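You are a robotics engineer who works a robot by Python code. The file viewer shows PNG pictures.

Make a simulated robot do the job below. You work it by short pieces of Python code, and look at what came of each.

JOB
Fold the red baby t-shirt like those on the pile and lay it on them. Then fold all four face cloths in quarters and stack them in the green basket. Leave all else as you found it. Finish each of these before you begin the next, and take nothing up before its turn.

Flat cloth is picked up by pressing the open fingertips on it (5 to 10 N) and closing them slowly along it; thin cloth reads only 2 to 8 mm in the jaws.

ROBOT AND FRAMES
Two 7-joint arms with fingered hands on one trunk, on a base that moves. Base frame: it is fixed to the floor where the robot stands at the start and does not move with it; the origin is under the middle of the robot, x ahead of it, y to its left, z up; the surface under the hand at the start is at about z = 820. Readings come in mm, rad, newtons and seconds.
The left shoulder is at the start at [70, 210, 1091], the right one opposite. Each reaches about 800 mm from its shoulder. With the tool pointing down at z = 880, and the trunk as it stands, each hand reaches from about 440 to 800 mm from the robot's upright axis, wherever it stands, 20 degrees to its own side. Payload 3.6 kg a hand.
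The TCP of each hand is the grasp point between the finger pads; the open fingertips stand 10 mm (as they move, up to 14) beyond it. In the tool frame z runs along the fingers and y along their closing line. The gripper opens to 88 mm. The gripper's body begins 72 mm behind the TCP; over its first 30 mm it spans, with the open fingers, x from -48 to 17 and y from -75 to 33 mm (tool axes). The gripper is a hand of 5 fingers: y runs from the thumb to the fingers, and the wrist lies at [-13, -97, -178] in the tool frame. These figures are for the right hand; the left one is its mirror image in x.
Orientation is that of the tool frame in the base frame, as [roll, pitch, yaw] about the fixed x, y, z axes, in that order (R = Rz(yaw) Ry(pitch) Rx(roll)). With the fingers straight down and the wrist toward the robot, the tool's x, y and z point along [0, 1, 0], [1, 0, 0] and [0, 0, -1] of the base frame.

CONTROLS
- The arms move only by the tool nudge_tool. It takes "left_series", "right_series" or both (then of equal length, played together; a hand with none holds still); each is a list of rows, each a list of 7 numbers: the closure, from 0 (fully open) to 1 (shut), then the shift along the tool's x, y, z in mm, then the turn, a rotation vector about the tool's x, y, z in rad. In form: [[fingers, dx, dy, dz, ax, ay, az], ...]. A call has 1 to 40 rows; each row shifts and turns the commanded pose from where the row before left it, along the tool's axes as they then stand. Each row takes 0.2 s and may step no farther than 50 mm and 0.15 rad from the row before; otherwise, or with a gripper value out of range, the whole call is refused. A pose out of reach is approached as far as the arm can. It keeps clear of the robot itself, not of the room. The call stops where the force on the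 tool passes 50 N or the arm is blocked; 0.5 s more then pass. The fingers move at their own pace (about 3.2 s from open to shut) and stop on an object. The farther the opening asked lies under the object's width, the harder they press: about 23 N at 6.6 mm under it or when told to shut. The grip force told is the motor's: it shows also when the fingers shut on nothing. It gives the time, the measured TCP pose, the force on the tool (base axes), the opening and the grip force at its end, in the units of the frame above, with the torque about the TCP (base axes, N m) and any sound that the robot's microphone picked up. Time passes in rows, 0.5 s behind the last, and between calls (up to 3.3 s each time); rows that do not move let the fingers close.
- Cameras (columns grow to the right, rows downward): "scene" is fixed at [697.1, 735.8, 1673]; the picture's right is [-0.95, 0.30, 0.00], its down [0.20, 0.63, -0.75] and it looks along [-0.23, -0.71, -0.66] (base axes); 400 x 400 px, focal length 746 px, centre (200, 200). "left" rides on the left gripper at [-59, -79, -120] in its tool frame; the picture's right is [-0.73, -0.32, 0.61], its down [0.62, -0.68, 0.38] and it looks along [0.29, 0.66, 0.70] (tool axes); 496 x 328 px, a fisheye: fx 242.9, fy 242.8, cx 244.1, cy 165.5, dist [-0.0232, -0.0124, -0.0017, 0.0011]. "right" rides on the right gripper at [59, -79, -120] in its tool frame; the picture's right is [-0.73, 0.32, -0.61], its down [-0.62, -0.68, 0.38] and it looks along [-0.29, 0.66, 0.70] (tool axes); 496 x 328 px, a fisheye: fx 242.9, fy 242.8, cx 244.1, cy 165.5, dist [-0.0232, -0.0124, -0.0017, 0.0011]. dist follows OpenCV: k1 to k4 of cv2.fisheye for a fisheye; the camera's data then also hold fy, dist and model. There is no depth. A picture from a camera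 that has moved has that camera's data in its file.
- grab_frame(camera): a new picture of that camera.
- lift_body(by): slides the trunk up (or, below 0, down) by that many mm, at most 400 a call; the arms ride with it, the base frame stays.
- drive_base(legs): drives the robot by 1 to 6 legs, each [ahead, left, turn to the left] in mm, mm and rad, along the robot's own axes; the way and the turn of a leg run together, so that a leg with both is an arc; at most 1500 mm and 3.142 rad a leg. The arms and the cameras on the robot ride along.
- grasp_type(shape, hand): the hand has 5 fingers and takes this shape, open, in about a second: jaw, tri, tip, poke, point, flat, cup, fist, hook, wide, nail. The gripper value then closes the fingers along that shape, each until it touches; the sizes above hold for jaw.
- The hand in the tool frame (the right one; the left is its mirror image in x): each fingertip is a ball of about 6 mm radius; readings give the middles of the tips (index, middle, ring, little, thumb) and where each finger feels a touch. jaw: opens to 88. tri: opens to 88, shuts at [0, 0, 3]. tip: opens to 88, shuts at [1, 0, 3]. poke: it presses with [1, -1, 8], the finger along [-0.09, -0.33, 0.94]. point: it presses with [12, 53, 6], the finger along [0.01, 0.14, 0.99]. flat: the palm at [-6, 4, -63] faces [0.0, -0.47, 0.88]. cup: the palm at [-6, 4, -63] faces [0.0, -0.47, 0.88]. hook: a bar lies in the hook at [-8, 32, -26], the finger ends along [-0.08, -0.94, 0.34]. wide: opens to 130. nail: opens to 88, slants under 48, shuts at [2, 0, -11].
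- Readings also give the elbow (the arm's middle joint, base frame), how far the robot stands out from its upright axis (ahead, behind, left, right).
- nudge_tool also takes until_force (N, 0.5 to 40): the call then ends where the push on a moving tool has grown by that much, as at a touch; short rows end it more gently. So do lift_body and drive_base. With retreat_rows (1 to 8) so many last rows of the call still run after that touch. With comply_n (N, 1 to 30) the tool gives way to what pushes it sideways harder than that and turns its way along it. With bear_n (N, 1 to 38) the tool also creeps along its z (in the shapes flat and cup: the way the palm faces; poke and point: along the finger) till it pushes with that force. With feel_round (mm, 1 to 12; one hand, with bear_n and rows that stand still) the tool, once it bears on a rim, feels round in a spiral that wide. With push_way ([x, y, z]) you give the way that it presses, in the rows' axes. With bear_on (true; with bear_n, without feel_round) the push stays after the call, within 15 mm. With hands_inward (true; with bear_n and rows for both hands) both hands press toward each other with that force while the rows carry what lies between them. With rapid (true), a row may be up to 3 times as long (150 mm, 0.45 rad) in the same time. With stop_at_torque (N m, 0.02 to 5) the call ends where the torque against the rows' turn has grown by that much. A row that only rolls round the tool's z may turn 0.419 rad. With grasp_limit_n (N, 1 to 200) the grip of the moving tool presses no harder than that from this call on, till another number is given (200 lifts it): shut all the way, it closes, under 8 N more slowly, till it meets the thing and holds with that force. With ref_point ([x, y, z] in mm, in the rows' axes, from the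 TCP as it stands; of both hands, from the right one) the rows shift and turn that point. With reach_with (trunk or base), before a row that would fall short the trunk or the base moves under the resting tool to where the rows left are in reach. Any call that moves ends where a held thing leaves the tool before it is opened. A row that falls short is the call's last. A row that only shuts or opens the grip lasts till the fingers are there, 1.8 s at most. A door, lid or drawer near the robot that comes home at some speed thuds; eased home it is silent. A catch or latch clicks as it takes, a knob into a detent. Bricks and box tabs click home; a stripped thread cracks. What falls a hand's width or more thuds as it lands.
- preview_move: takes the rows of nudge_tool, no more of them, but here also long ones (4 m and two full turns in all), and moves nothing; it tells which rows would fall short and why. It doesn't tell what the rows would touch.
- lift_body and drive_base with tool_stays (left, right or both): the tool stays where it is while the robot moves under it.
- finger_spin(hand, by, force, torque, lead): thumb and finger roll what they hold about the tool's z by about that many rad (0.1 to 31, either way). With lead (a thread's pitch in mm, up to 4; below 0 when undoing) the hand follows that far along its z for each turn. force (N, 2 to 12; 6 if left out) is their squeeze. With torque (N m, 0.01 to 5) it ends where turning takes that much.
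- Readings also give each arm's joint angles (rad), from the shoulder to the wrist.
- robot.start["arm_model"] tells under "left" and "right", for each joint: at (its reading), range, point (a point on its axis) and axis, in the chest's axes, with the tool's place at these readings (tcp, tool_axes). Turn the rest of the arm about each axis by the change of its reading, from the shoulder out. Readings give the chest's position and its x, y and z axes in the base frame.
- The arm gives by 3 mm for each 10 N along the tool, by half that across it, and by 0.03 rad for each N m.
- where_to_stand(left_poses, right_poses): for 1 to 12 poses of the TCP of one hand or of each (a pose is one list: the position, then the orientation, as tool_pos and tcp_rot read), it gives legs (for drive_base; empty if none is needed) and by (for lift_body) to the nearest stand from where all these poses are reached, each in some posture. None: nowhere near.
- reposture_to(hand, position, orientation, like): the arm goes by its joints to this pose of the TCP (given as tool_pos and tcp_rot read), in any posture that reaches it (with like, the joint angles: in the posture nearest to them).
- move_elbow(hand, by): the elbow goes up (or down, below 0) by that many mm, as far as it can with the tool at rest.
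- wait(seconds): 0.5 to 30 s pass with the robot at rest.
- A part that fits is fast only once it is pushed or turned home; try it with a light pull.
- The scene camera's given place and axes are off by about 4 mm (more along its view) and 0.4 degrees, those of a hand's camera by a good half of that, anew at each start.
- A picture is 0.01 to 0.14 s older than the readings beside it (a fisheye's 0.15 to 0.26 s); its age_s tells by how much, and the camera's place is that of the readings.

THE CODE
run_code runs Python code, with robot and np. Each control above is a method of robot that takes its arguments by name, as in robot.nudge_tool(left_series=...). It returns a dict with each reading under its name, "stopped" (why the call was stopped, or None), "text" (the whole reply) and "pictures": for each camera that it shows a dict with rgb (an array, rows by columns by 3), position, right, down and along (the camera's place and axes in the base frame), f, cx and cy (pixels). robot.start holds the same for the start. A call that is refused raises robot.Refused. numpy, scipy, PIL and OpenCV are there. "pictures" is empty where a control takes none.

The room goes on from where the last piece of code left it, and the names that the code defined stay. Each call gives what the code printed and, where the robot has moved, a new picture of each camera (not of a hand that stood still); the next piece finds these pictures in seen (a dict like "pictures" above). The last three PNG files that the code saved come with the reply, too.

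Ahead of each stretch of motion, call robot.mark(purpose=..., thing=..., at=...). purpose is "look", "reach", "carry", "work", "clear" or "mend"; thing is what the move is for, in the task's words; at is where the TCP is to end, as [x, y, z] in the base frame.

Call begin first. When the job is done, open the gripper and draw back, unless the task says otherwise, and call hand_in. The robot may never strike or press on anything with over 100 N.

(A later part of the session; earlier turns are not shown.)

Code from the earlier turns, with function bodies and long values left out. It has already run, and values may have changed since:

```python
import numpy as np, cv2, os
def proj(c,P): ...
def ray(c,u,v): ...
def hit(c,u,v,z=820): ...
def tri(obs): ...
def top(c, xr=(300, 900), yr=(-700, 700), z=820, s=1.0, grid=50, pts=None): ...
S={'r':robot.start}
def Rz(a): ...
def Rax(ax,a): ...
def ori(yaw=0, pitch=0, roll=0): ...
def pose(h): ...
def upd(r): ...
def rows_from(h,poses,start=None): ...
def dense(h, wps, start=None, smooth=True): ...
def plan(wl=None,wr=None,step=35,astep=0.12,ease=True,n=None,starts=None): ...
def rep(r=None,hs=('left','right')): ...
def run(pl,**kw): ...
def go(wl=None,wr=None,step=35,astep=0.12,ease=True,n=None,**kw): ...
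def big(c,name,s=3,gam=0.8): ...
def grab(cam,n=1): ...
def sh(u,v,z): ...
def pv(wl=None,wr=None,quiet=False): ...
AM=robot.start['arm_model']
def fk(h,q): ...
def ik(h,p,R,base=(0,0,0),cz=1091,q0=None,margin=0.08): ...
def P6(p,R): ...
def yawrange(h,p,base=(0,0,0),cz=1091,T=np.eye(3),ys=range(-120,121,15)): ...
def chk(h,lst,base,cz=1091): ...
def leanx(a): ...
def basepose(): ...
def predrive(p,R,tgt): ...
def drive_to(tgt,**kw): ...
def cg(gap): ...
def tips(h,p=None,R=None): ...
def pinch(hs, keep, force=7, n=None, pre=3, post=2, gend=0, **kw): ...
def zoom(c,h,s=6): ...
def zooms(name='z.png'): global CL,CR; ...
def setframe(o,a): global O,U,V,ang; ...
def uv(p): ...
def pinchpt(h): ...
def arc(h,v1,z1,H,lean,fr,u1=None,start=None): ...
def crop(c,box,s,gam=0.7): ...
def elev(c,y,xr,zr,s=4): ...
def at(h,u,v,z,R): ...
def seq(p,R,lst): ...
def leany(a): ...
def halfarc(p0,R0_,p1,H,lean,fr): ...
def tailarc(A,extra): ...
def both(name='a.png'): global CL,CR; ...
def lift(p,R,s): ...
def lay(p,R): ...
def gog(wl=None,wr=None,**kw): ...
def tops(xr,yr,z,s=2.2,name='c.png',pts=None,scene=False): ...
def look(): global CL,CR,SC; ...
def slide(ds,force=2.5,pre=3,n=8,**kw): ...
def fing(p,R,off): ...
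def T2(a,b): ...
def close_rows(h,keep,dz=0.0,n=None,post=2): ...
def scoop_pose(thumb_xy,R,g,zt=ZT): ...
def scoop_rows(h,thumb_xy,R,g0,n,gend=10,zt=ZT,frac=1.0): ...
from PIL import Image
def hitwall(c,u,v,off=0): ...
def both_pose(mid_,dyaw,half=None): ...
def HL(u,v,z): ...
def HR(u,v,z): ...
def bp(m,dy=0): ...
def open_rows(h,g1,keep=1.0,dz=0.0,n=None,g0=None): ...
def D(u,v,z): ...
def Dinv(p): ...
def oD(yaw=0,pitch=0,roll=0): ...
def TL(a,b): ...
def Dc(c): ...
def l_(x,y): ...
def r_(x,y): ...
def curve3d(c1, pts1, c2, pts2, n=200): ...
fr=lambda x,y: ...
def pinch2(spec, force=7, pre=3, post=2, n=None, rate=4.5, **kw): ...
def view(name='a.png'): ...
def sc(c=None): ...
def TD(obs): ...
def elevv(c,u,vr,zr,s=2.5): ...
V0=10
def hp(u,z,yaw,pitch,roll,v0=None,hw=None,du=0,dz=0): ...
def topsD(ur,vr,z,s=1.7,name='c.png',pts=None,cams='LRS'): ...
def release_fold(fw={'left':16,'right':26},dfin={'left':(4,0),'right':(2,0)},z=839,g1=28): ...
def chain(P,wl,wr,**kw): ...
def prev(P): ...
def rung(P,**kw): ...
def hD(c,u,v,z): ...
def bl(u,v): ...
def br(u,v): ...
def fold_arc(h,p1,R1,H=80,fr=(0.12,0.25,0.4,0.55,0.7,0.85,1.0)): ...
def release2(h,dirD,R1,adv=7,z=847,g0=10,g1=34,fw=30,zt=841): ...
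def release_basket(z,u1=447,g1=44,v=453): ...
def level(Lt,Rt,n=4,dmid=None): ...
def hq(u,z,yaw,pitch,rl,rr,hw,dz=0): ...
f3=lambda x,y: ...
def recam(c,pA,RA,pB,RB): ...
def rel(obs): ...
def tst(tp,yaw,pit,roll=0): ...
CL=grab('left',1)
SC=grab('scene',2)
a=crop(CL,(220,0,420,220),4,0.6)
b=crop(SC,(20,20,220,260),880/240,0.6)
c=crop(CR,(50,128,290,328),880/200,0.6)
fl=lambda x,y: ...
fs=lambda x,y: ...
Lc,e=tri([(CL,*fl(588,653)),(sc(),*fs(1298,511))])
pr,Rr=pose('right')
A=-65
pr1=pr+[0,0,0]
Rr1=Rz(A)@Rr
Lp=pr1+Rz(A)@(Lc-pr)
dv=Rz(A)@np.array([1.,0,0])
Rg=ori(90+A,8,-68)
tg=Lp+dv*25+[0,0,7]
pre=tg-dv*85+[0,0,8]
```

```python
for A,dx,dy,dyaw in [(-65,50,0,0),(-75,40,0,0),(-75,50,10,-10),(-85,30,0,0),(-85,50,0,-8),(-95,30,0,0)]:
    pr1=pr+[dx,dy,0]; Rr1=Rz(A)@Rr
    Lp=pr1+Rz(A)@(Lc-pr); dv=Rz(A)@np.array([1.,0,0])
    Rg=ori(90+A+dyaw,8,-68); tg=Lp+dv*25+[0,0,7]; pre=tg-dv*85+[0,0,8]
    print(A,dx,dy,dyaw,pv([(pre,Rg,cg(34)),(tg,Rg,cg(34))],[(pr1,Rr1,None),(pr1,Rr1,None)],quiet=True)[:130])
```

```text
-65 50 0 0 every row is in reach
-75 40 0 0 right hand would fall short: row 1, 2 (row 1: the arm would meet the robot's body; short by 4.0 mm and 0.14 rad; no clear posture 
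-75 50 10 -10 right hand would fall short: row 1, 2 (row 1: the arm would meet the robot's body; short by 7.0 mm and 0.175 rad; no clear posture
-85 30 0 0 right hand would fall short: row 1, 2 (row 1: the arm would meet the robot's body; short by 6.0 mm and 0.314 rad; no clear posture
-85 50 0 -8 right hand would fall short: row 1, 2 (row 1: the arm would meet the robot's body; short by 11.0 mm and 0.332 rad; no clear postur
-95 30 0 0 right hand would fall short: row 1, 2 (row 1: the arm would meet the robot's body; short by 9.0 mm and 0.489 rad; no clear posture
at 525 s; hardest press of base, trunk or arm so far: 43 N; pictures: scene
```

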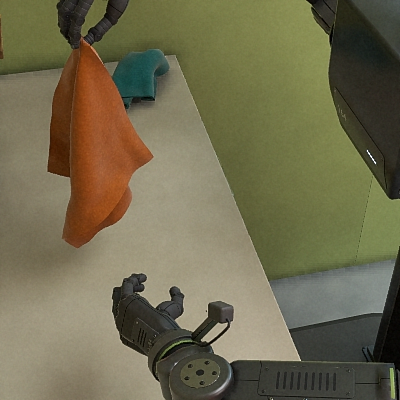

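```python
A=-62; pr1=pr+[52,0,0]; Rr1=Rz(A)@Rr
Lp=pr1+Rz(A)@(Lc-pr); dv=Rz(A)@np.array([1.,0,0])
Rg=ori(90+A-5,8,-68); tg=Lp+dv*25+[0,0,7]; pre=tg-dv*85+[0,0,8]
print(Lp,pv([(pre,Rg,cg(34)),(tg,Rg,cg(34))],[(pr1,Rr1,None),(pr1,Rr1,None)],quiet=True)[:130])
robot.mark(purpose='reach',thing='second corner of the orange face cloth',at=[float(v) for v in tg])
gog([(pre,Rg,cg(34))],[(pr1,Rr1,None)],step=25,astep=0.085)
r=upd(robot.wait(seconds=1.0))
CL=grab('left',1); SC=grab('scene',2); CR=grab('right',1)
a=crop(CL,(170,60,390,280),4,0.6); b=crop(SC,(0,60,200,300),880/240,0.6)
Image.fromarray(np.hstack([np.array(a)[:879],np.array(b)[:879]])).save('a.png')
```

```text
[606.28667425 -31.93116793 992.13322065] every row is in reach
t 528.8 stopped: None
  left [577.7, 24.5, 1003.8] [2.77 1.17 1.59] F [1.0, 1.2, 1.2] gap 34.2 grip 0.0
  right [634.7, -115.8, 1196.6] [2.55 0.   0.86] F [-2.8, -0.2, 1.1] gap 6.0 grip 12.0
   left hand out of reach, approached as far as the arm can: row 14 (row 14: joint 3, 5 at its end (1 is at the shoulder); short by 5.0 mm and 0.035 rad) | left joints allow a turn about the tool's z of: [5.934, 0.0] | right joints allow a turn about the tool's z of: [0.0, -2.443] | hardest press of base, trunk or arm so far: 43 N | stops so far: 1
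at 531 s; hardest press of base, trunk or arm so far: 43 N; pictures: scene, right, left, a.png
```

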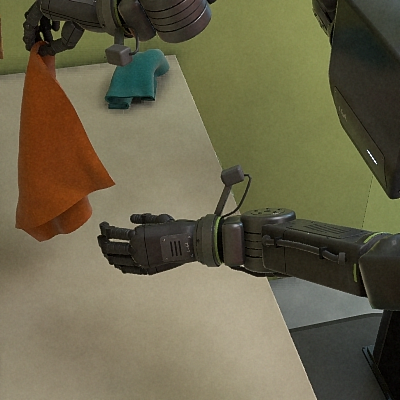

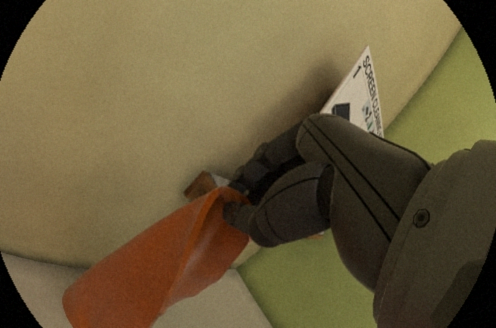

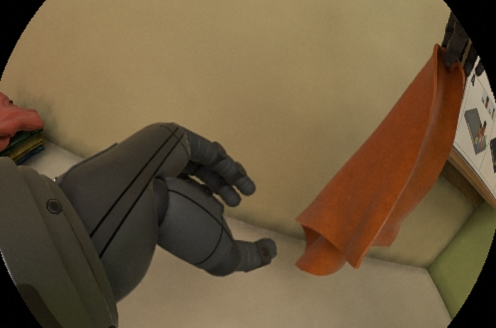

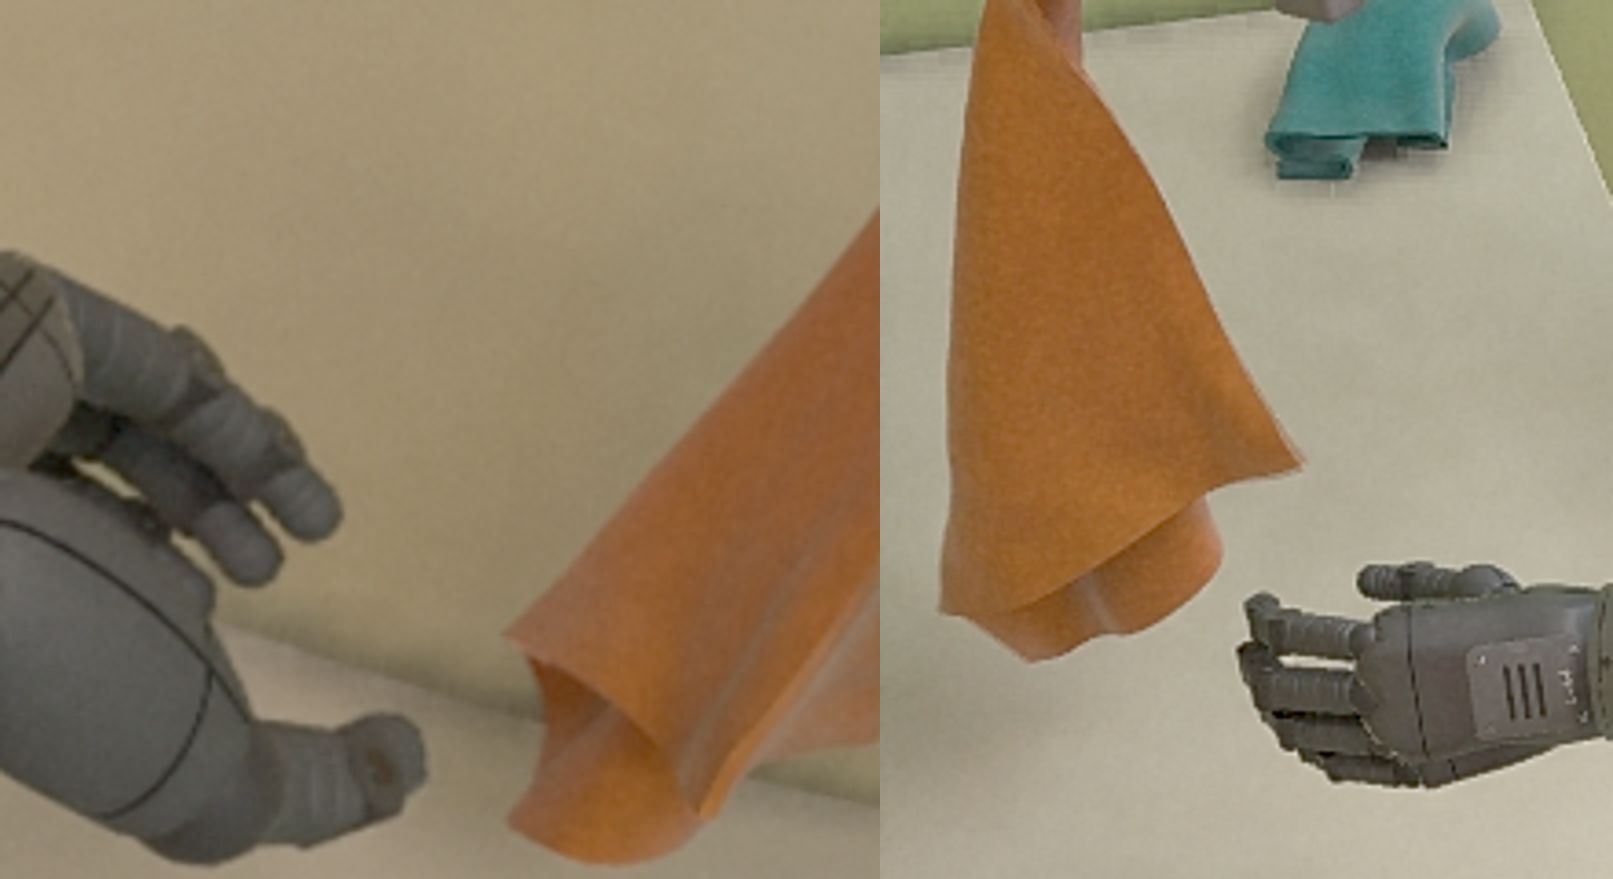

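```python
fl=lambda x,y:(170+x/4,60+y/4); fs=lambda x,y:((x-880)/(880/240),60+y/(880/240))
Lc,e=tri([(CL,*fl(707,820)),(sc(),*fs(1305,466))]); print(Lc,e, np.linalg.norm(Lc-pose('right')[0]))
curve3d(CL,[fl(707,820),fl(685,790),fl(660,745),fl(620,705),fl(570,672),fl(505,636)],sc(),[fs(1305,466),fs(1260,476),fs(1215,487),fs(1150,530),fs(1080,575),fs(1000,612),fs(942,610)])
curve3d(CL,[fl(707,820),fl(740,760),fl(790,680),fl(840,610),fl(878,560)],sc(),[fs(1305,466),fs(1265,410),fs(1215,310),fs(1150,175),fs(1085,72)])
print(S['r']['right_fingertips'],S['r']['right_finger_gap'])
crop(CR,(160,130,320,290),5,0.6).save('b.png')
```

```text
[563.65131208 -66.59959545 986.60618618] [0.7, 0.7] 227.0084321249376
[347. 265.] [[564.0, -67.0, 987.0]]
[341. 258.] [[573.0, -66.0, 985.0]]
[335. 246.] [[592.0, -72.0, 980.0]]
[325. 236.] [[610.0, -70.0, 976.0]]
[312. 228.] [[630.0, -67.0, 967.0]]
[296. 219.] [[672.0, -73.0, 942.0], [696.0, -90.0, 926.0]]
[347. 265.] [[564.0, -68.0, 986.0]]
[355. 250.] [[570.0, -69.0, 999.0]]
[368. 230.] [[577.0, -73.0, 1016.0]]
[380. 212.] [[582.0, -78.0, 1032.0]]
[390. 200.] [[586.0, -82.0, 1044.0]]
[[5.5, 10.8, 3.9], [-8.5, 9.8, 3.1], [-23.3, 3.9, -0.1], [-36.3, 7.5, -10.9], [3.0, -1.4, 0.6]] 6.0
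at 531 s; hardest press of base, trunk or arm so far: 43 N; pictures: b.png
```

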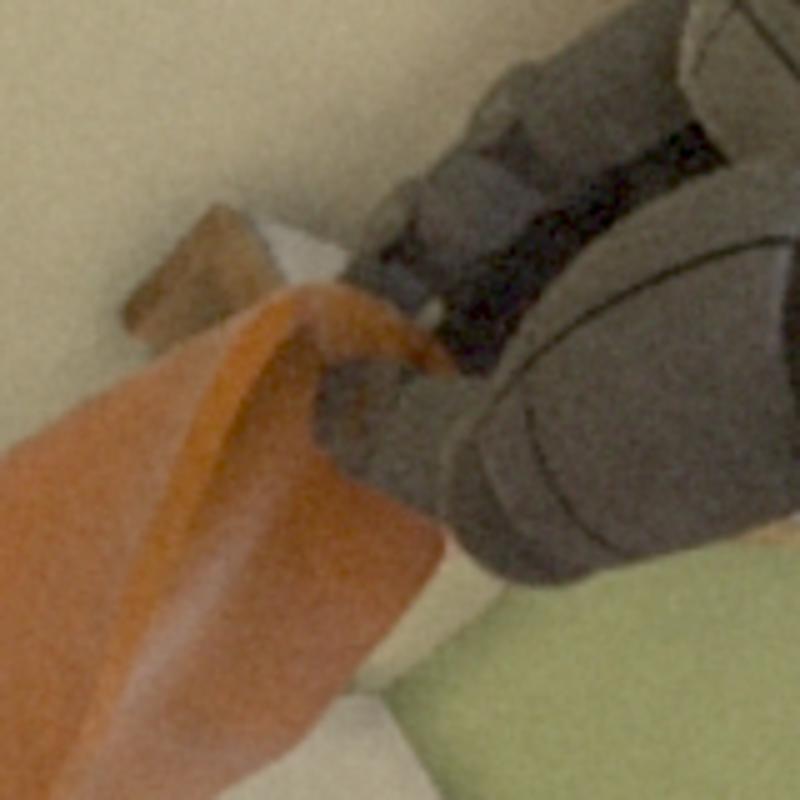

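```python
CL=grab('left',1); SC=grab('scene',1)
a=crop(CL,(200,90,420,310),4,0.6); b=crop(SC,(0,60,200,300),880/240,0.6)
Image.fromarray(np.hstack([np.array(a)[:879],np.array(b)[:879]])).save('a.png')
print(S['r']['left_joint angles'],S['r']['left_elbow'],S['r']['right_elbow'])
for off in [(0,0,0),(50,0,0),(50,-40,0)]:
  for roll in (-68,-45,-25):
    for pit in (8,-10):
        out=[]
        for yaw in (25,40,55,70):
            Rg=ori(yaw,pit,roll); tg=Lc+[24,-4,8]+np.array(off); pre=tg-Rg[:,2]*45
            t=pv([(pre,Rg,cg(34)),(tg,Rg,cg(34))],None,quiet=True); out.append('ok' if t.startswith('every') else 'X')
        print(off,roll,pit,out)
```

```text
[2.246, 0.995, -2.562, 2.361, 2.866, 0.777, 0.19] [313.0, 376.0, 1191.0] [280.0, -209.0, 1346.0]
(0, 0, 0) -68 8 ['X', 'X', 'X', 'X']
(0, 0, 0) -68 -10 ['X', 'X', 'X', 'X']
(0, 0, 0) -45 8 ['X', 'X', 'X', 'X']
(0, 0, 0) -45 -10 ['X', 'X', 'X', 'X']
(0, 0, 0) -25 8 ['X', 'X', 'X', 'X']
(0, 0, 0) -25 -10 ['X', 'X', 'X', 'X']
(50, 0, 0) -68 8 ['X', 'X', 'X', 'X']
(50, 0, 0) -68 -10 ['X', 'X', 'X', 'X']
(50, 0, 0) -45 8 ['X', 'X', 'X', 'X']
(50, 0, 0) -45 -10 ['X', 'X', 'X', 'X']
(50, 0, 0) -25 8 ['X', 'X', 'X', 'X']
(50, 0, 0) -25 -10 ['X', 'X', 'X', 'X']
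(50, -40, 0) -68 8 ['X', 'X', 'X', 'X']
(50, -40, 0) -68 -10 ['X', 'X', 'X', 'X']
(50, -40, 0) -45 8 ['X', 'X', 'X', 'X']
(50, -40, 0) -45 -10 ['X', 'X', 'X', 'X']
(50, -40, 0) -25 8 ['X', 'X', 'X', 'X']
(50, -40, 0) -25 -10 ['X', 'X', 'X', 'X']
at 531 s; hardest press of base, trunk or arm so far: 43 N; pictures: scene, a.png
```

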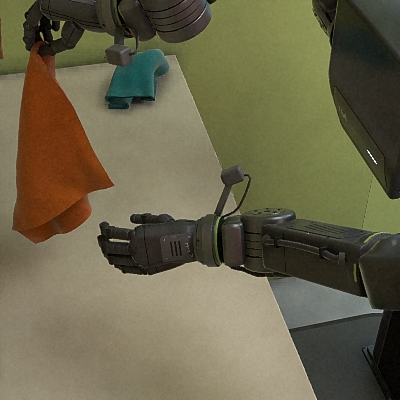

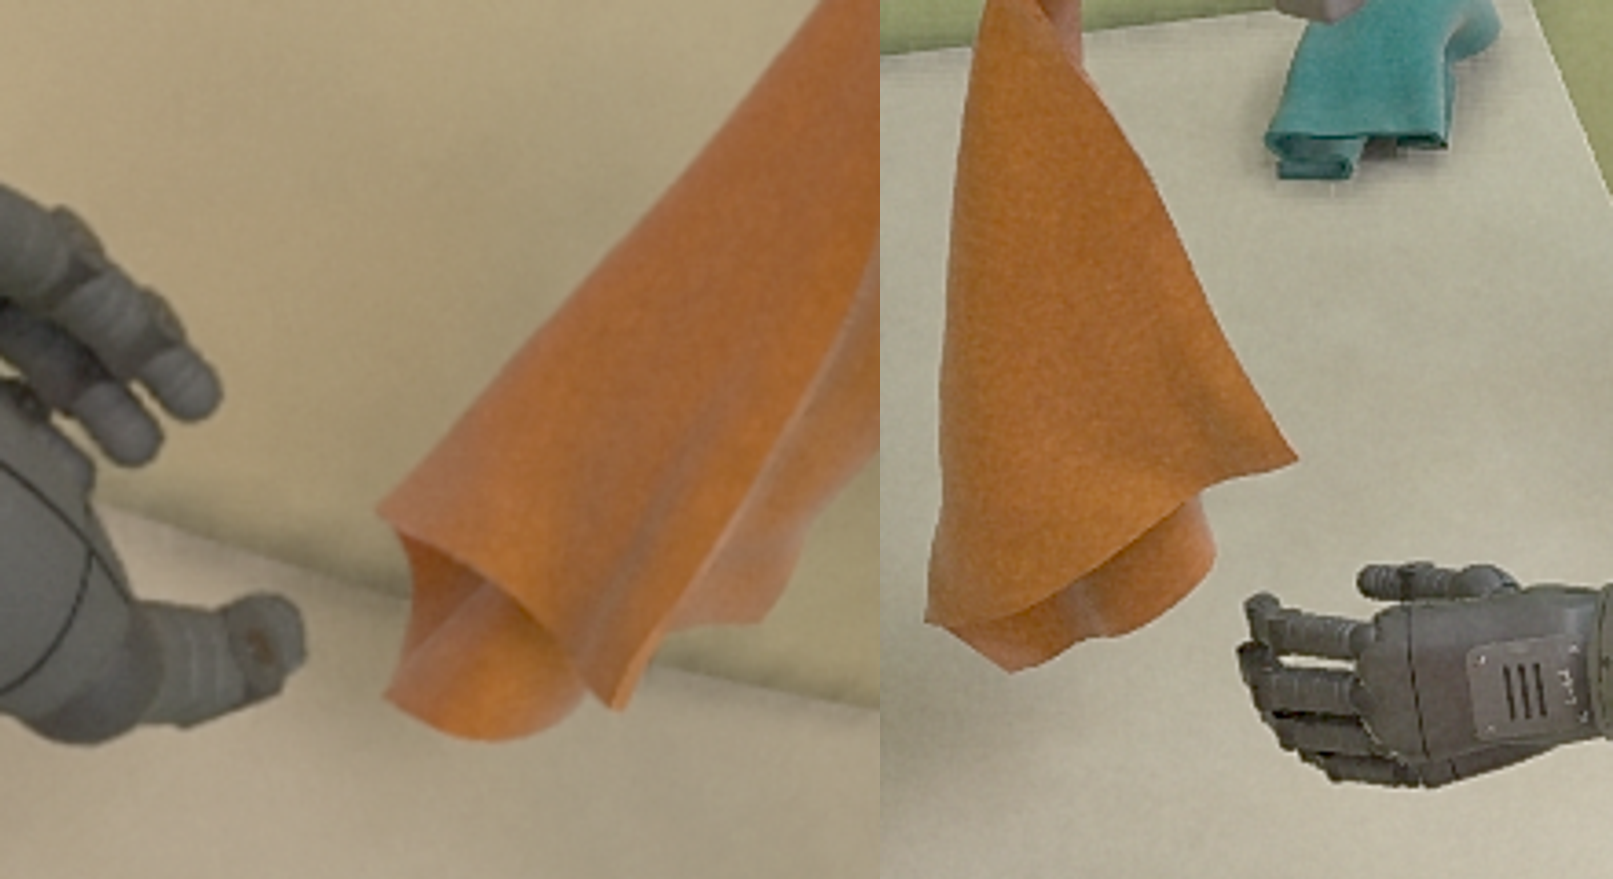

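```python
fl=lambda x,y:(200+x/4,90+y/4)
Lc2,e=tri([(CL,*fl(617,712)),(sc(),*fs(1298,459))]); print(Lc2,e)
for roll in (-95,-80,-68,-50):
    for pit in (-10,8,25,40):
        out=[]
        for yaw in (10,20,30,40,50):
            Rg=ori(yaw,pit,roll); tg=np.array([585,-75,995.]); pre=tg-Rg[:,2]*45-[12,0,0]
            t=pv([(pre,Rg,cg(34)),(tg,Rg,cg(34))],None,quiet=True); out.append('ok' if t.startswith('every') else 'X ')
        print(roll,pit,out)
print(AM['left']['range'])
```

```text
[564.20179774 -77.86675261 982.77982609] [2.0, 2.0]
-95 -10 ['ok', 'ok', 'ok', 'ok', 'X ']
-95 8 ['ok', 'ok', 'ok', 'ok', 'ok']
-95 25 ['ok', 'ok', 'ok', 'ok', 'ok']
-95 40 ['ok', 'ok', 'ok', 'ok', 'ok']
-80 -10 ['ok', 'X ', 'X ', 'X ', 'X ']
-80 8 ['ok', 'ok', 'ok', 'X ', 'X ']
-80 25 ['ok', 'ok', 'ok', 'ok', 'X ']
-80 40 ['ok', 'ok', 'ok', 'ok', 'ok']
-68 -10 ['X ', 'X ', 'X ', 'X ', 'X ']
-68 8 ['ok', 'X ', 'X ', 'X ', 'X ']
-68 25 ['ok', 'ok', 'X ', 'X ', 'X ']
-68 40 ['ok', 'ok', 'ok', 'ok', 'X ']
-50 -10 ['X ', 'X ', 'X ', 'X ', 'X ']
-50 8 ['X ', 'X ', 'X ', 'X ', 'X ']
-50 25 ['X ', 'X ', 'X ', 'X ', 'X ']
-50 40 ['ok', 'X ', 'X ', 'X ', 'X ']
[[-1.15192, 2.96706], [-0.40143, 2.56563], [-2.56563, 2.56563], [0.03491, 2.51327], [-2.86234, 2.86234], [-1.41372, 1.41372], [-3.00197, 3.00197]]
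at 531 s; hardest press of base, trunk or arm so far: 43 N; pictures: scene
```

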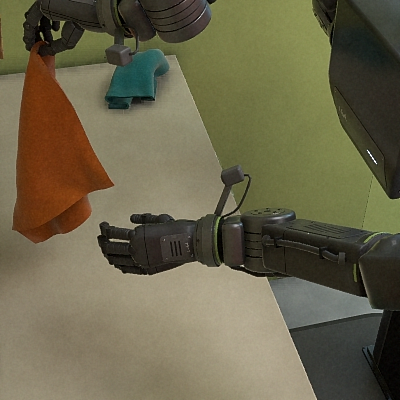

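```python
for yaw,pit,rl in [(50,14,-90),(48,14,-92),(45,14,-92),(42,14,-92)]:
    Rg=ori(yaw,pit,rl); tg=np.array([586,-75,997.]); pre=tg-Rg[:,2]*50
    w=[(pre,Rg,cg(44)),(tg,Rg,cg(44))]
    t=pv(w,None,quiet=True); print(yaw,pit,rl,t[:40])
    if t.startswith('every'): break
robot.mark(purpose='reach',thing='second corner of the orange face cloth',at=[float(v) for v in tg])
gog(w,None,step=18,astep=0.1)
CL=grab('left',1); SC=grab('scene',1)
a=crop(CL,(170,100,390,320),4,0.6); b=crop(SC,(0,60,200,300),880/240,0.6)
Image.fromarray(np.hstack([np.array(a)[:879],np.array(b)[:879]])).save('a.png'); print(tips('left').round(), S['r']['right_finger_gap'])
```

```text
50 14 -90 every row is in reach
t 533.6 stopped: None
  left [585.4, -75.4, 996.9] [1.52 1.33 0.82] F [-0.8, 1.6, 1.3] gap 43.4 grip 0.0
   left joints allow a turn about the tool's z of: [5.585, -0.698] | hardest press of base, trunk or arm so far: 43 N | stops so far: 1
[[ 604.  -57. 1009.]
 [ 606.  -56.  995.]
 [ 607.  -51.  981.]
 [ 602.  -41.  970.]
 [ 570.  -97.  990.]] 6.0
at 534 s; hardest press of base, trunk or arm so far: 43 N; pictures: scene, left, a.png
```

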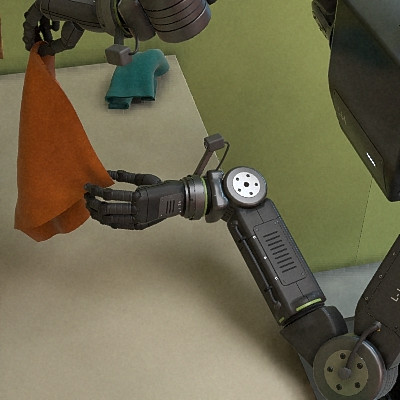

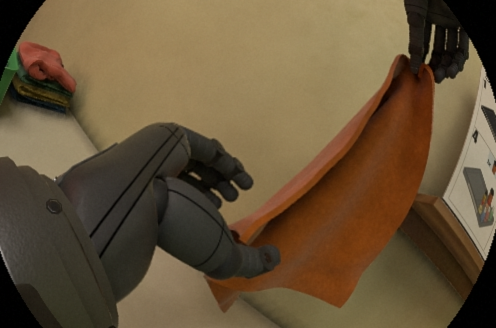

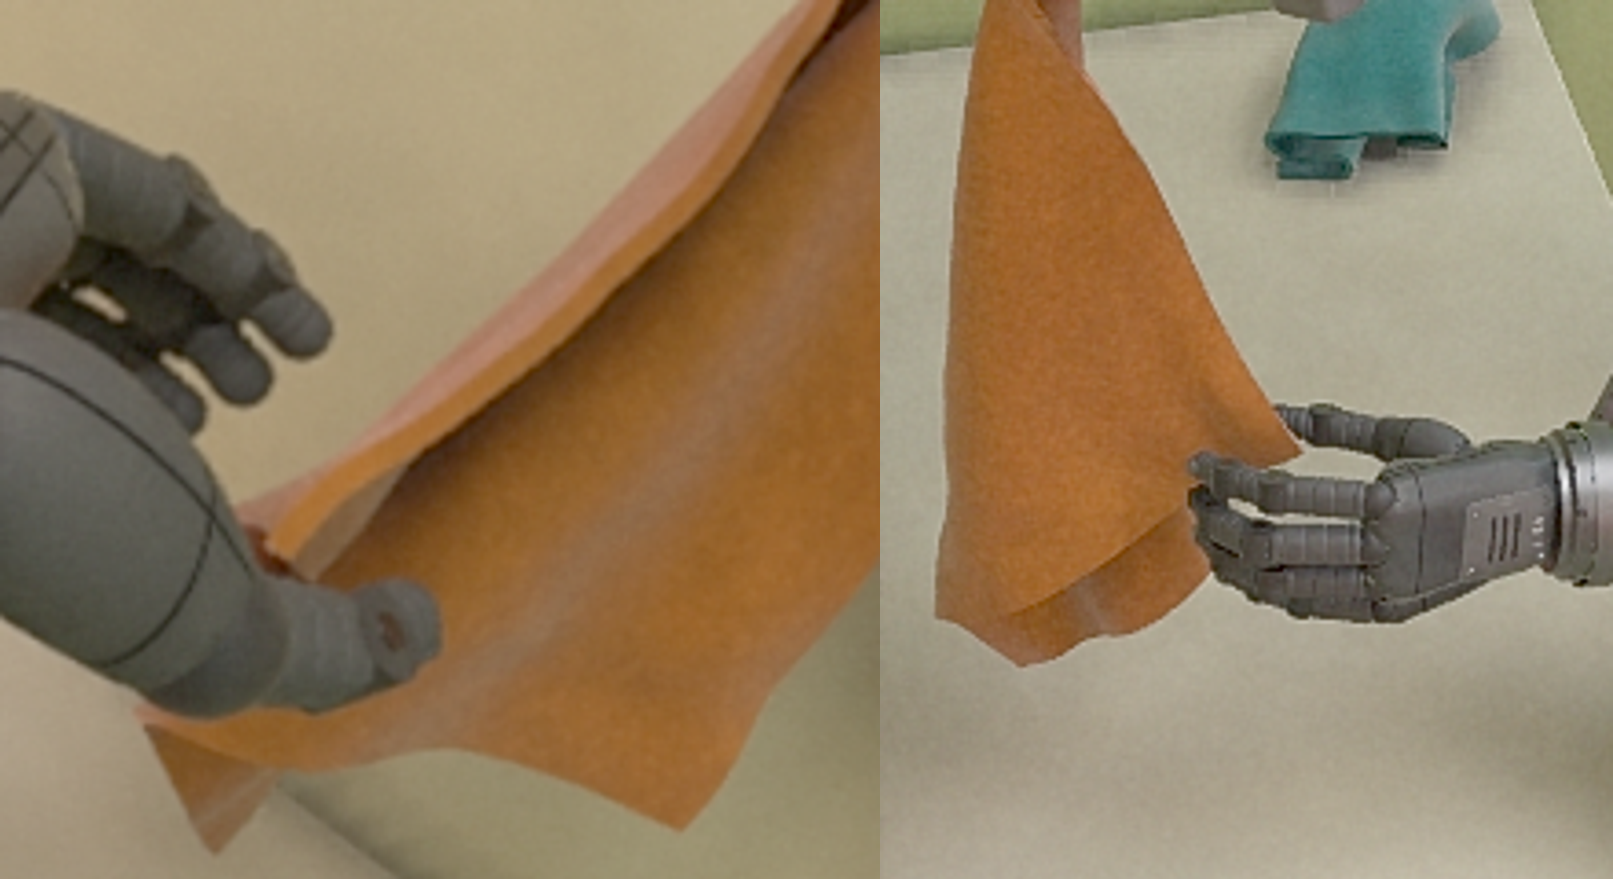

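```python
fl=lambda x,y:(170+x/4,100+y/4)
Lc3,e=tri([(CL,*fl(270,548)),(sc(),*fs(1302,453))]); print(Lc3,e)
tg=np.array([Lc3[0]+24,Lc3[1]-1,Lc3[2]+11]); print(tg)
p,R=pose('left'); assert np.linalg.norm(tg-p)<14
o=[(p+(tg-p)*min(1,i/3),Rg,(cg(44*(1-i/9)) if i<9 else 1.0)) for i in range(1,10)]+[(tg,Rg,1.0)]
rung({'left':o},grasp_limit_n=12)
CL=grab('left',1); SC=grab('scene',1); CR=grab('right',1)
a=crop(CL,(170,100,390,320),4,0.6); b=crop(CR,(150,110,330,290),880/180,0.6)
Image.fromarray(np.hstack([np.array(a)[:879],np.array(b)[:879]])).save('a.png'); print(S['r']['left_fingertips'], S['r']['right_finger_gap'])
```

```text
[563.07691916 -77.39619087 985.22345729] [1.6, 1.6]
[587.07691916 -78.39619087 996.22345729]
t 538.5 stopped: None
  left [587.5, -78.5, 996.2] [1.57 1.32 0.87] F [-0.3, 2.2, 1.3] gap 6.0 grip 12.1
   left_mean force: [-0.36, 2.33, 1.16] | right_mean force: [-2.25, 0.01, 0.96] | left joints allow a turn about the tool's z of: [5.585, -0.698] | hardest press of base, trunk or arm so far: 43 N | stops so far: 1
[[-6.1, 7.8, 3.2], [9.4, 7.6, 2.3], [23.0, 4.4, -0.7], [35.6, 6.3, -9.5], [-0.7, -3.9, 1.2]] 6.0
at 538 s; hardest press of base, trunk or arm so far: 43 N; pictures: scene, left, a.png
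```

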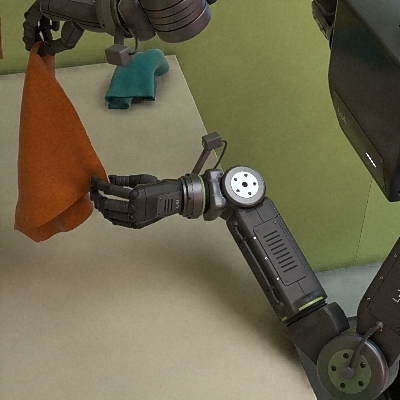

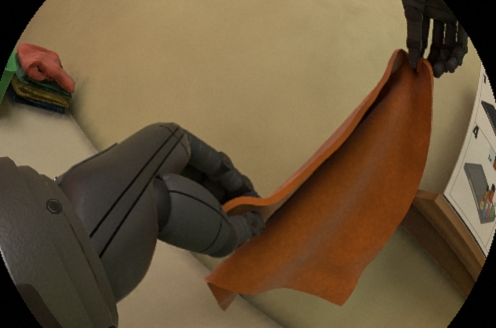

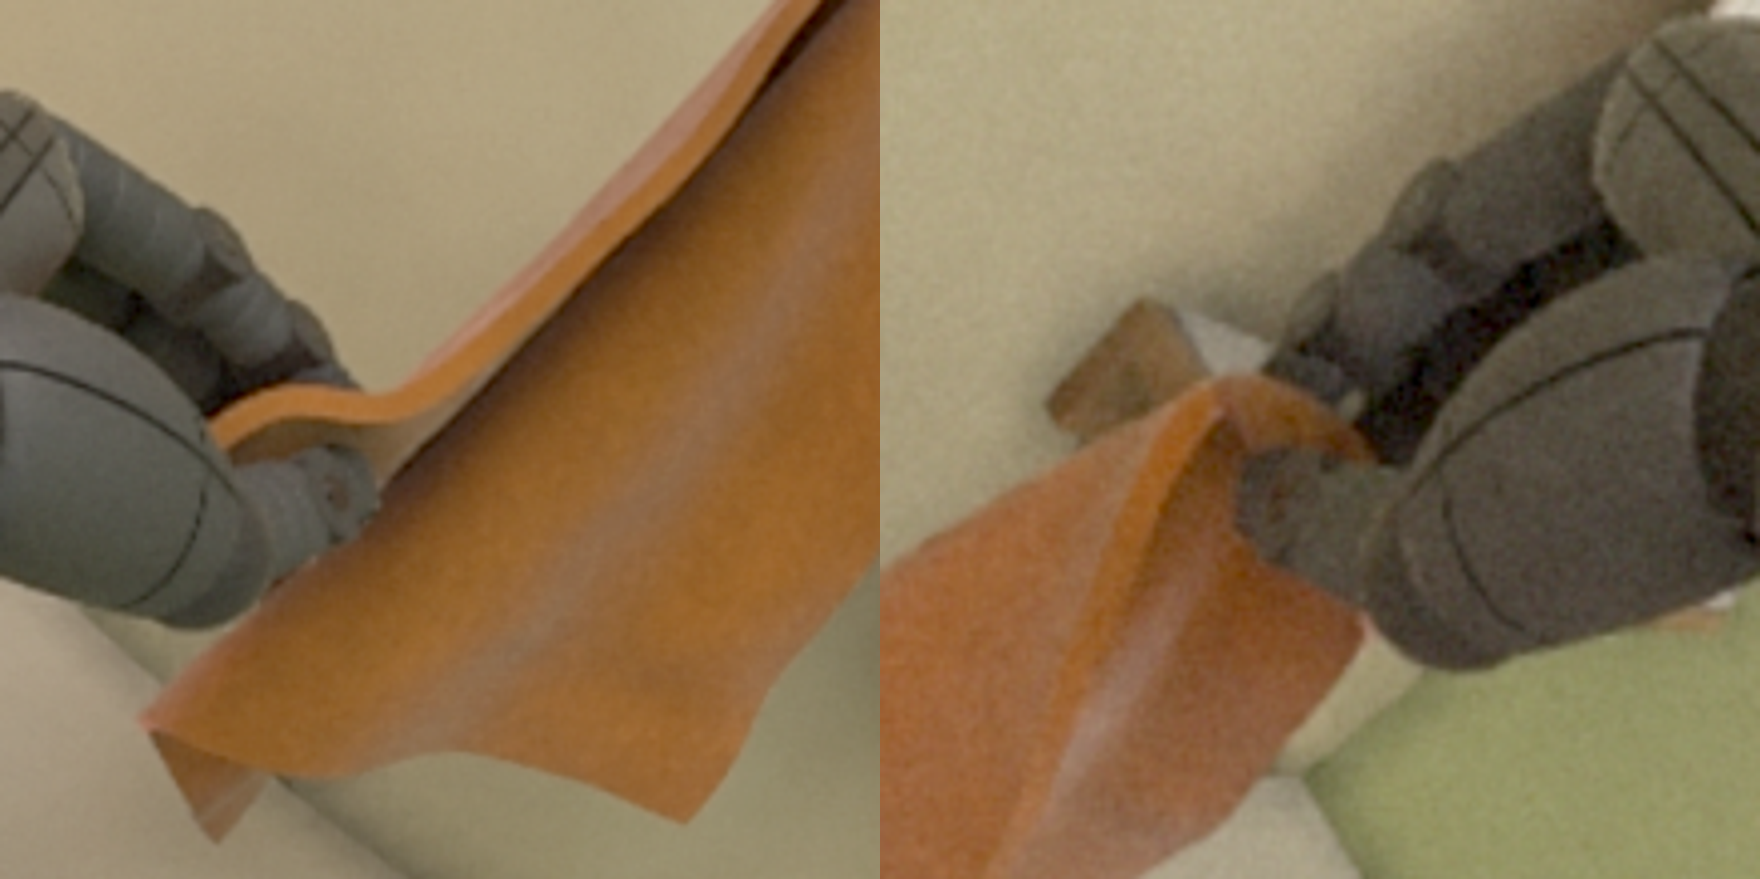

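```python
HW=109
Lt=(D(655,V0+HW,1105),oD(-12,28,-22)); Rt=(D(655,V0-HW,1105),oD(12,30,16))
wl,wr=level(Lt,Rt)
P=plan(wl,wr,step=28,astep=0.11); print(len(P['left']),prev(P))
```

```text
13 left hand would fall short: row 5, 9, 10, 11, 12 (row 5: joint 5 at its end (1 is at the shoulder); short by 7.0 mm and 0.035 rad; another posture of the arm reaches the last pose; with reach_with the robot looks for a place from which the rows are in reach)
at 538 s; hardest press of base, trunk or arm so far: 43 N; pictures: scene
```

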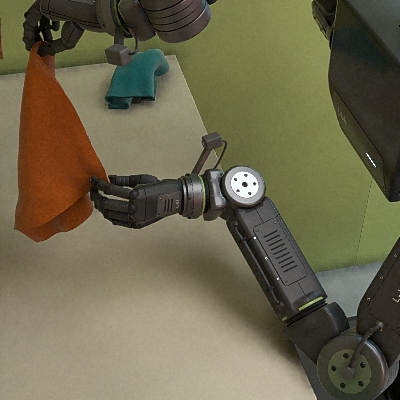

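```python
print(S['r']['left_joint angles'])
wl0,wr0=level(Lt,Rt,n=6)
cands={'a':[(25,12,-88),(0,10,-82),(-25,10,-72),(-30,16,-56),(-24,22,-38)],
       'b':[(20,12,-88),(-10,8,-82),(-35,8,-72),(-35,14,-56),(-26,22,-38)],
       'c':[(20,5,-90),(-10,0,-88),(-35,0,-75),(-35,10,-56),(-26,20,-38)],
       'd':[(25,20,-88),(0,24,-82),(-25,26,-72),(-30,28,-56),(-24,28,-38)]}
for k,v in cands.items():
    wl=[(wl0[i][0],ori(*v[i]),None) for i in range(5)]+[wl0[5]]
    P=plan(wl,wr0,step=28,astep=0.11); print(k,len(P['left']),prev(P)[:230])
```

```text
[0.503, 0.375, -0.951, 2.175, 2.316, 1.21, -0.675]
a 23 every row is in reach
b 25 every row is in reach
c 27 every row is in reach
d 22 every row is in reach
at 538 s; hardest press of base, trunk or arm so far: 43 N; pictures: scene
```

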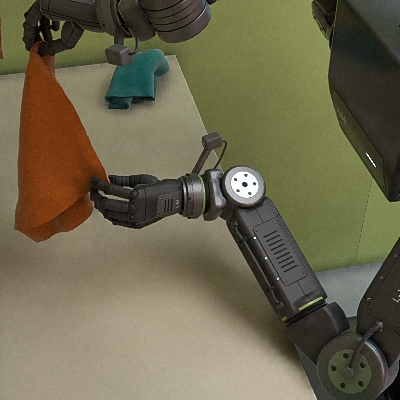

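```python
print(S['r']['left_elbow'])
wl=[(wl0[i][0],ori(*cands['a'][i]),None) for i in range(5)]+[wl0[5]]
robot.mark(purpose='carry',thing='orange face cloth, hung open by two corners',at=[float(v) for v in Rt[0]])
gog(wl,wr0,step=28,astep=0.11)
print(S['r']['left_joint angles'],S['r']['left_elbow'])
look()
a=crop(CL,(150,60,496,328),2.4,0.6); b=crop(CR,(0,60,346,328),2.4,0.6)
Image.fromarray(np.hstack([np.array(a),np.array(b)])).save('a.png'); big(SC,'b.png',2.2,0.7)
```

```text
[302.9, 219.0, 841.0]
t 543.8 stopped: None
  left [661.6, 73.6, 1105.1] [2.62 0.33 1.11] F [-0.1, 0.0, 1.5] gap 2.9 grip 12.0
  right [646.7, -144.3, 1104.7] [ 2.6  -0.25  1.84] F [0.3, -0.6, -1.5] gap 6.1 grip 12.1
   left joints allow a turn about the tool's z of: [1.571, -2.269] | right joints allow a turn about the tool's z of: [2.269, -2.094] | hardest press of base, trunk or arm so far: 43 N | stops so far: 1
[1.773, 1.094, -1.463, 1.866, 1.347, -0.679, 0.778] [320.0, 387.0, 1127.0]
at 545 s; hardest press of base, trunk or arm so far: 43 N; pictures: scene, right, left, a.png, b.png
```

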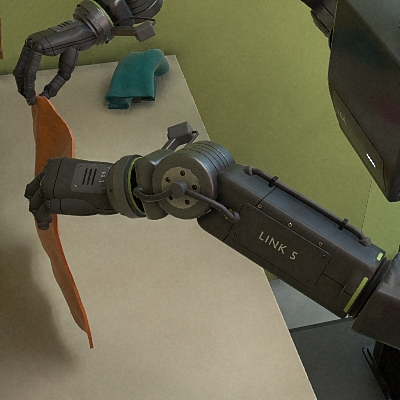

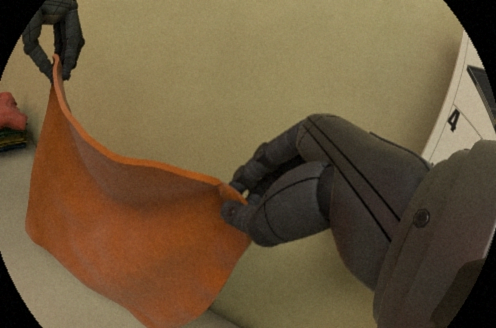

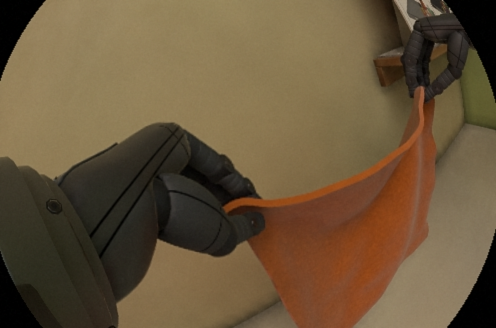

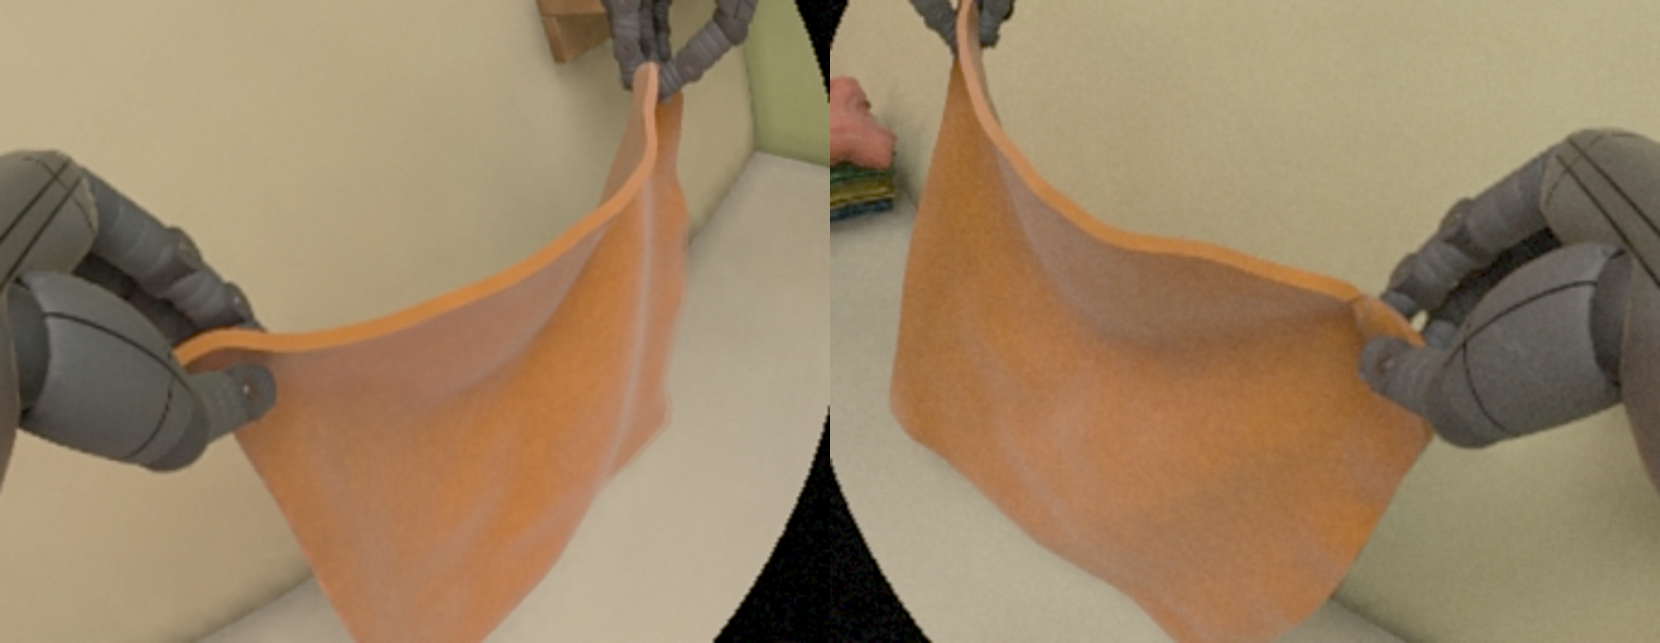

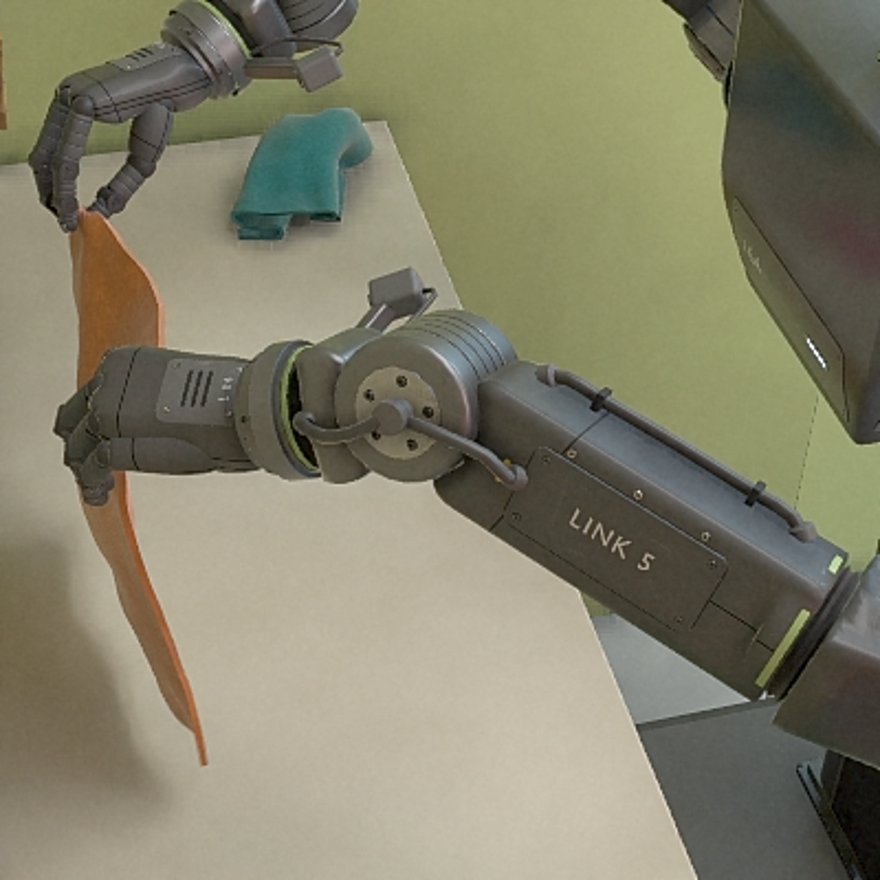

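```python
print('BL',TD([(CR,27,230),(sc(),93,348)]))
pL=[(228,208),(250,201),(270,203),(300,198),(330,189),(360,178),(385,163),(405,148),(418,135),(422,115),(421,88)]
pR=[(56,56),(56,75),(61,100),(70,120),(85,137),(103,152),(120,160),(150,164),(180,172),(205,179),(220,183)]
pR=np.array(pR,float); t=np.linspace(0,len(pR)-1,300); Q=np.c_[np.interp(t,np.arange(len(pR)),pR[:,0]),np.interp(t,np.arange(len(pR)),pR[:,1])]
out=[]
for p in pL:
    res=[tri([(CL,*p),(CR,*q)]) for q in Q]; e=np.array([r_[1][0] for r_ in res]); i=e.argmin(); print(p,Dinv(res[i][0]).round(),e[i])
im=np.hstack([elevv(CL,655,(-160,180),(820,1140),2.4),elevv(CR,655,(-160,180),(820,1140),2.4)]); Image.fromarray(im).save('a.png')
```

```text
BL (array([635.7, 145.3, 859.5]), [1.5, 1.5])
(228, 208) [ 650.  131. 1119.] 0.1
(250, 201) [ 644.  119. 1119.] 0.1
(270, 203) [ 643.  109. 1112.] 0.0
(300, 198) [ 640.   91. 1105.] 0.0
(330, 189) [ 706.   31. 1046.] 0.0
(360, 178) [ 631.   49. 1096.] 0.0
(385, 163) [ 630.   23. 1093.] 0.3
(405, 148) [ 619.   10. 1101.] 0.6
(418, 135) [ 610.    2. 1109.] 0.1
(422, 115) [ 595.   18. 1131.] 0.0
(421, 88) [ 646.  -76. 1117.] 0.0
at 545 s; hardest press of base, trunk or arm so far: 43 N; pictures: a.png
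```

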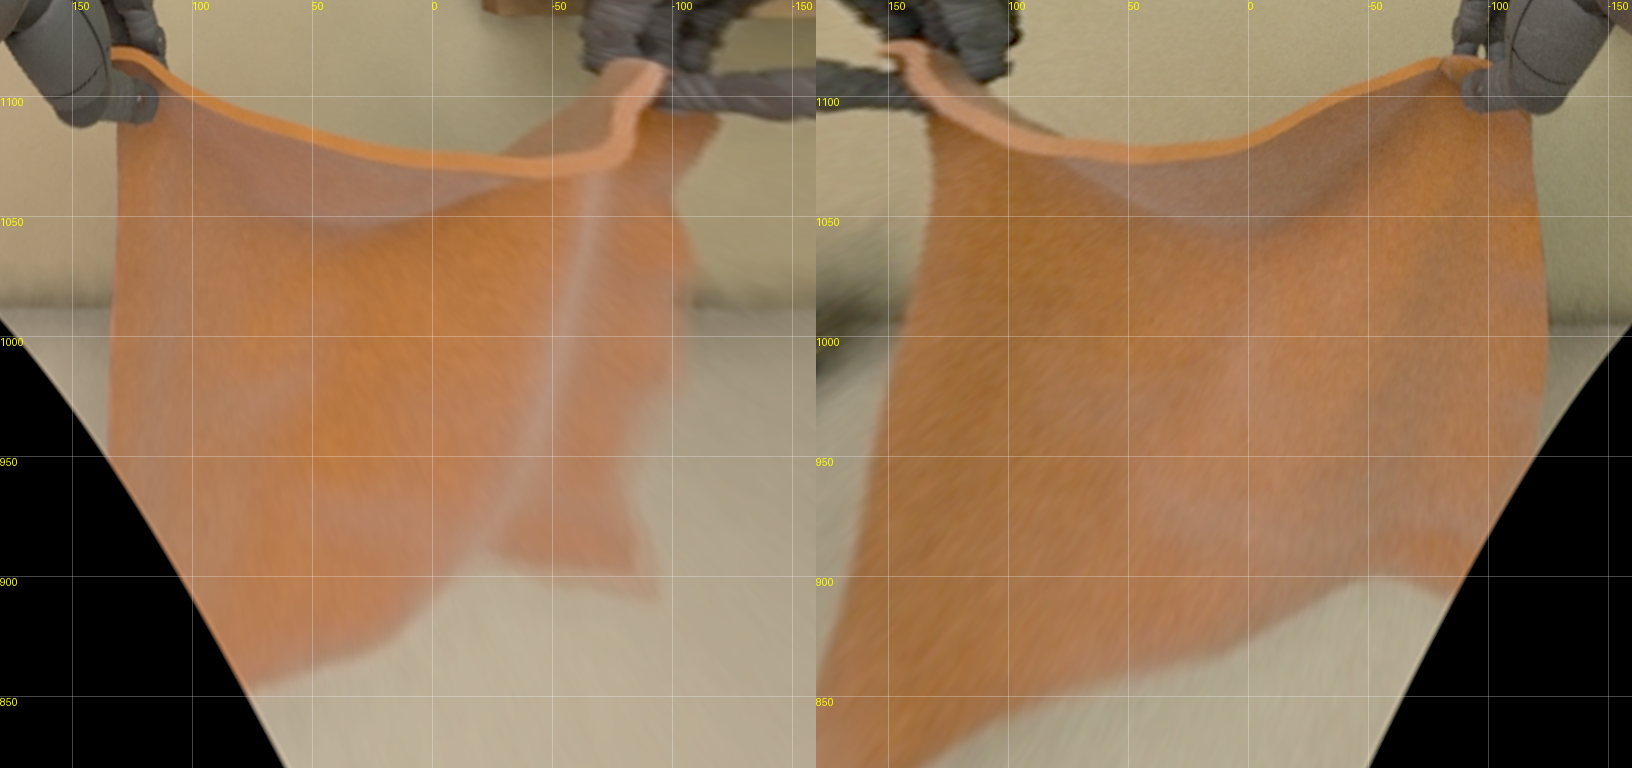

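```python
W=[hq(672,1092,12,27,20,16,112),hq(660,1070,12,26,20,16,113),hq(614,1030,13,23,20,16,113),hq(568,988,16,16,18,16,113),hq(520,942,24,5,16,16,113)]
robot.mark(purpose='work',thing='lay out the far half of the orange face cloth',at=[float(v) for v in W[-1][1][0]])
gog([w[0] for w in W],[w[1] for w in W],step=22)
look(); topsD((470,740),(-170,190),824,s=1.7,name='c.png')
a=crop(CL,(150,60,496,328),2.4,0.6); b=crop(CR,(0,60,346,328),2.4,0.6)
Image.fromarray(np.hstack([np.array(a),np.array(b)])).save('a.png')
```

```text
t 548.8 stopped: None
  left [526.7, 85.9, 942.2] [3.05 0.28 1.06] F [1.7, 0.1, 1.2] gap 2.9 grip 12.1
  right [512.0, -139.6, 941.7] [ 3.05 -0.28  1.95] F [1.1, 0.0, -1.2] gap 6.1 grip 11.8
   left joints allow a turn about the tool's z of: [1.571, -2.443] | right joints allow a turn about the tool's z of: [2.443, -0.349] | hardest press of base, trunk or arm so far: 43 N | stops so far: 1
at 549 s; hardest press of base, trunk or arm so far: 43 N; pictures: scene, right, left, c.png, a.png
```

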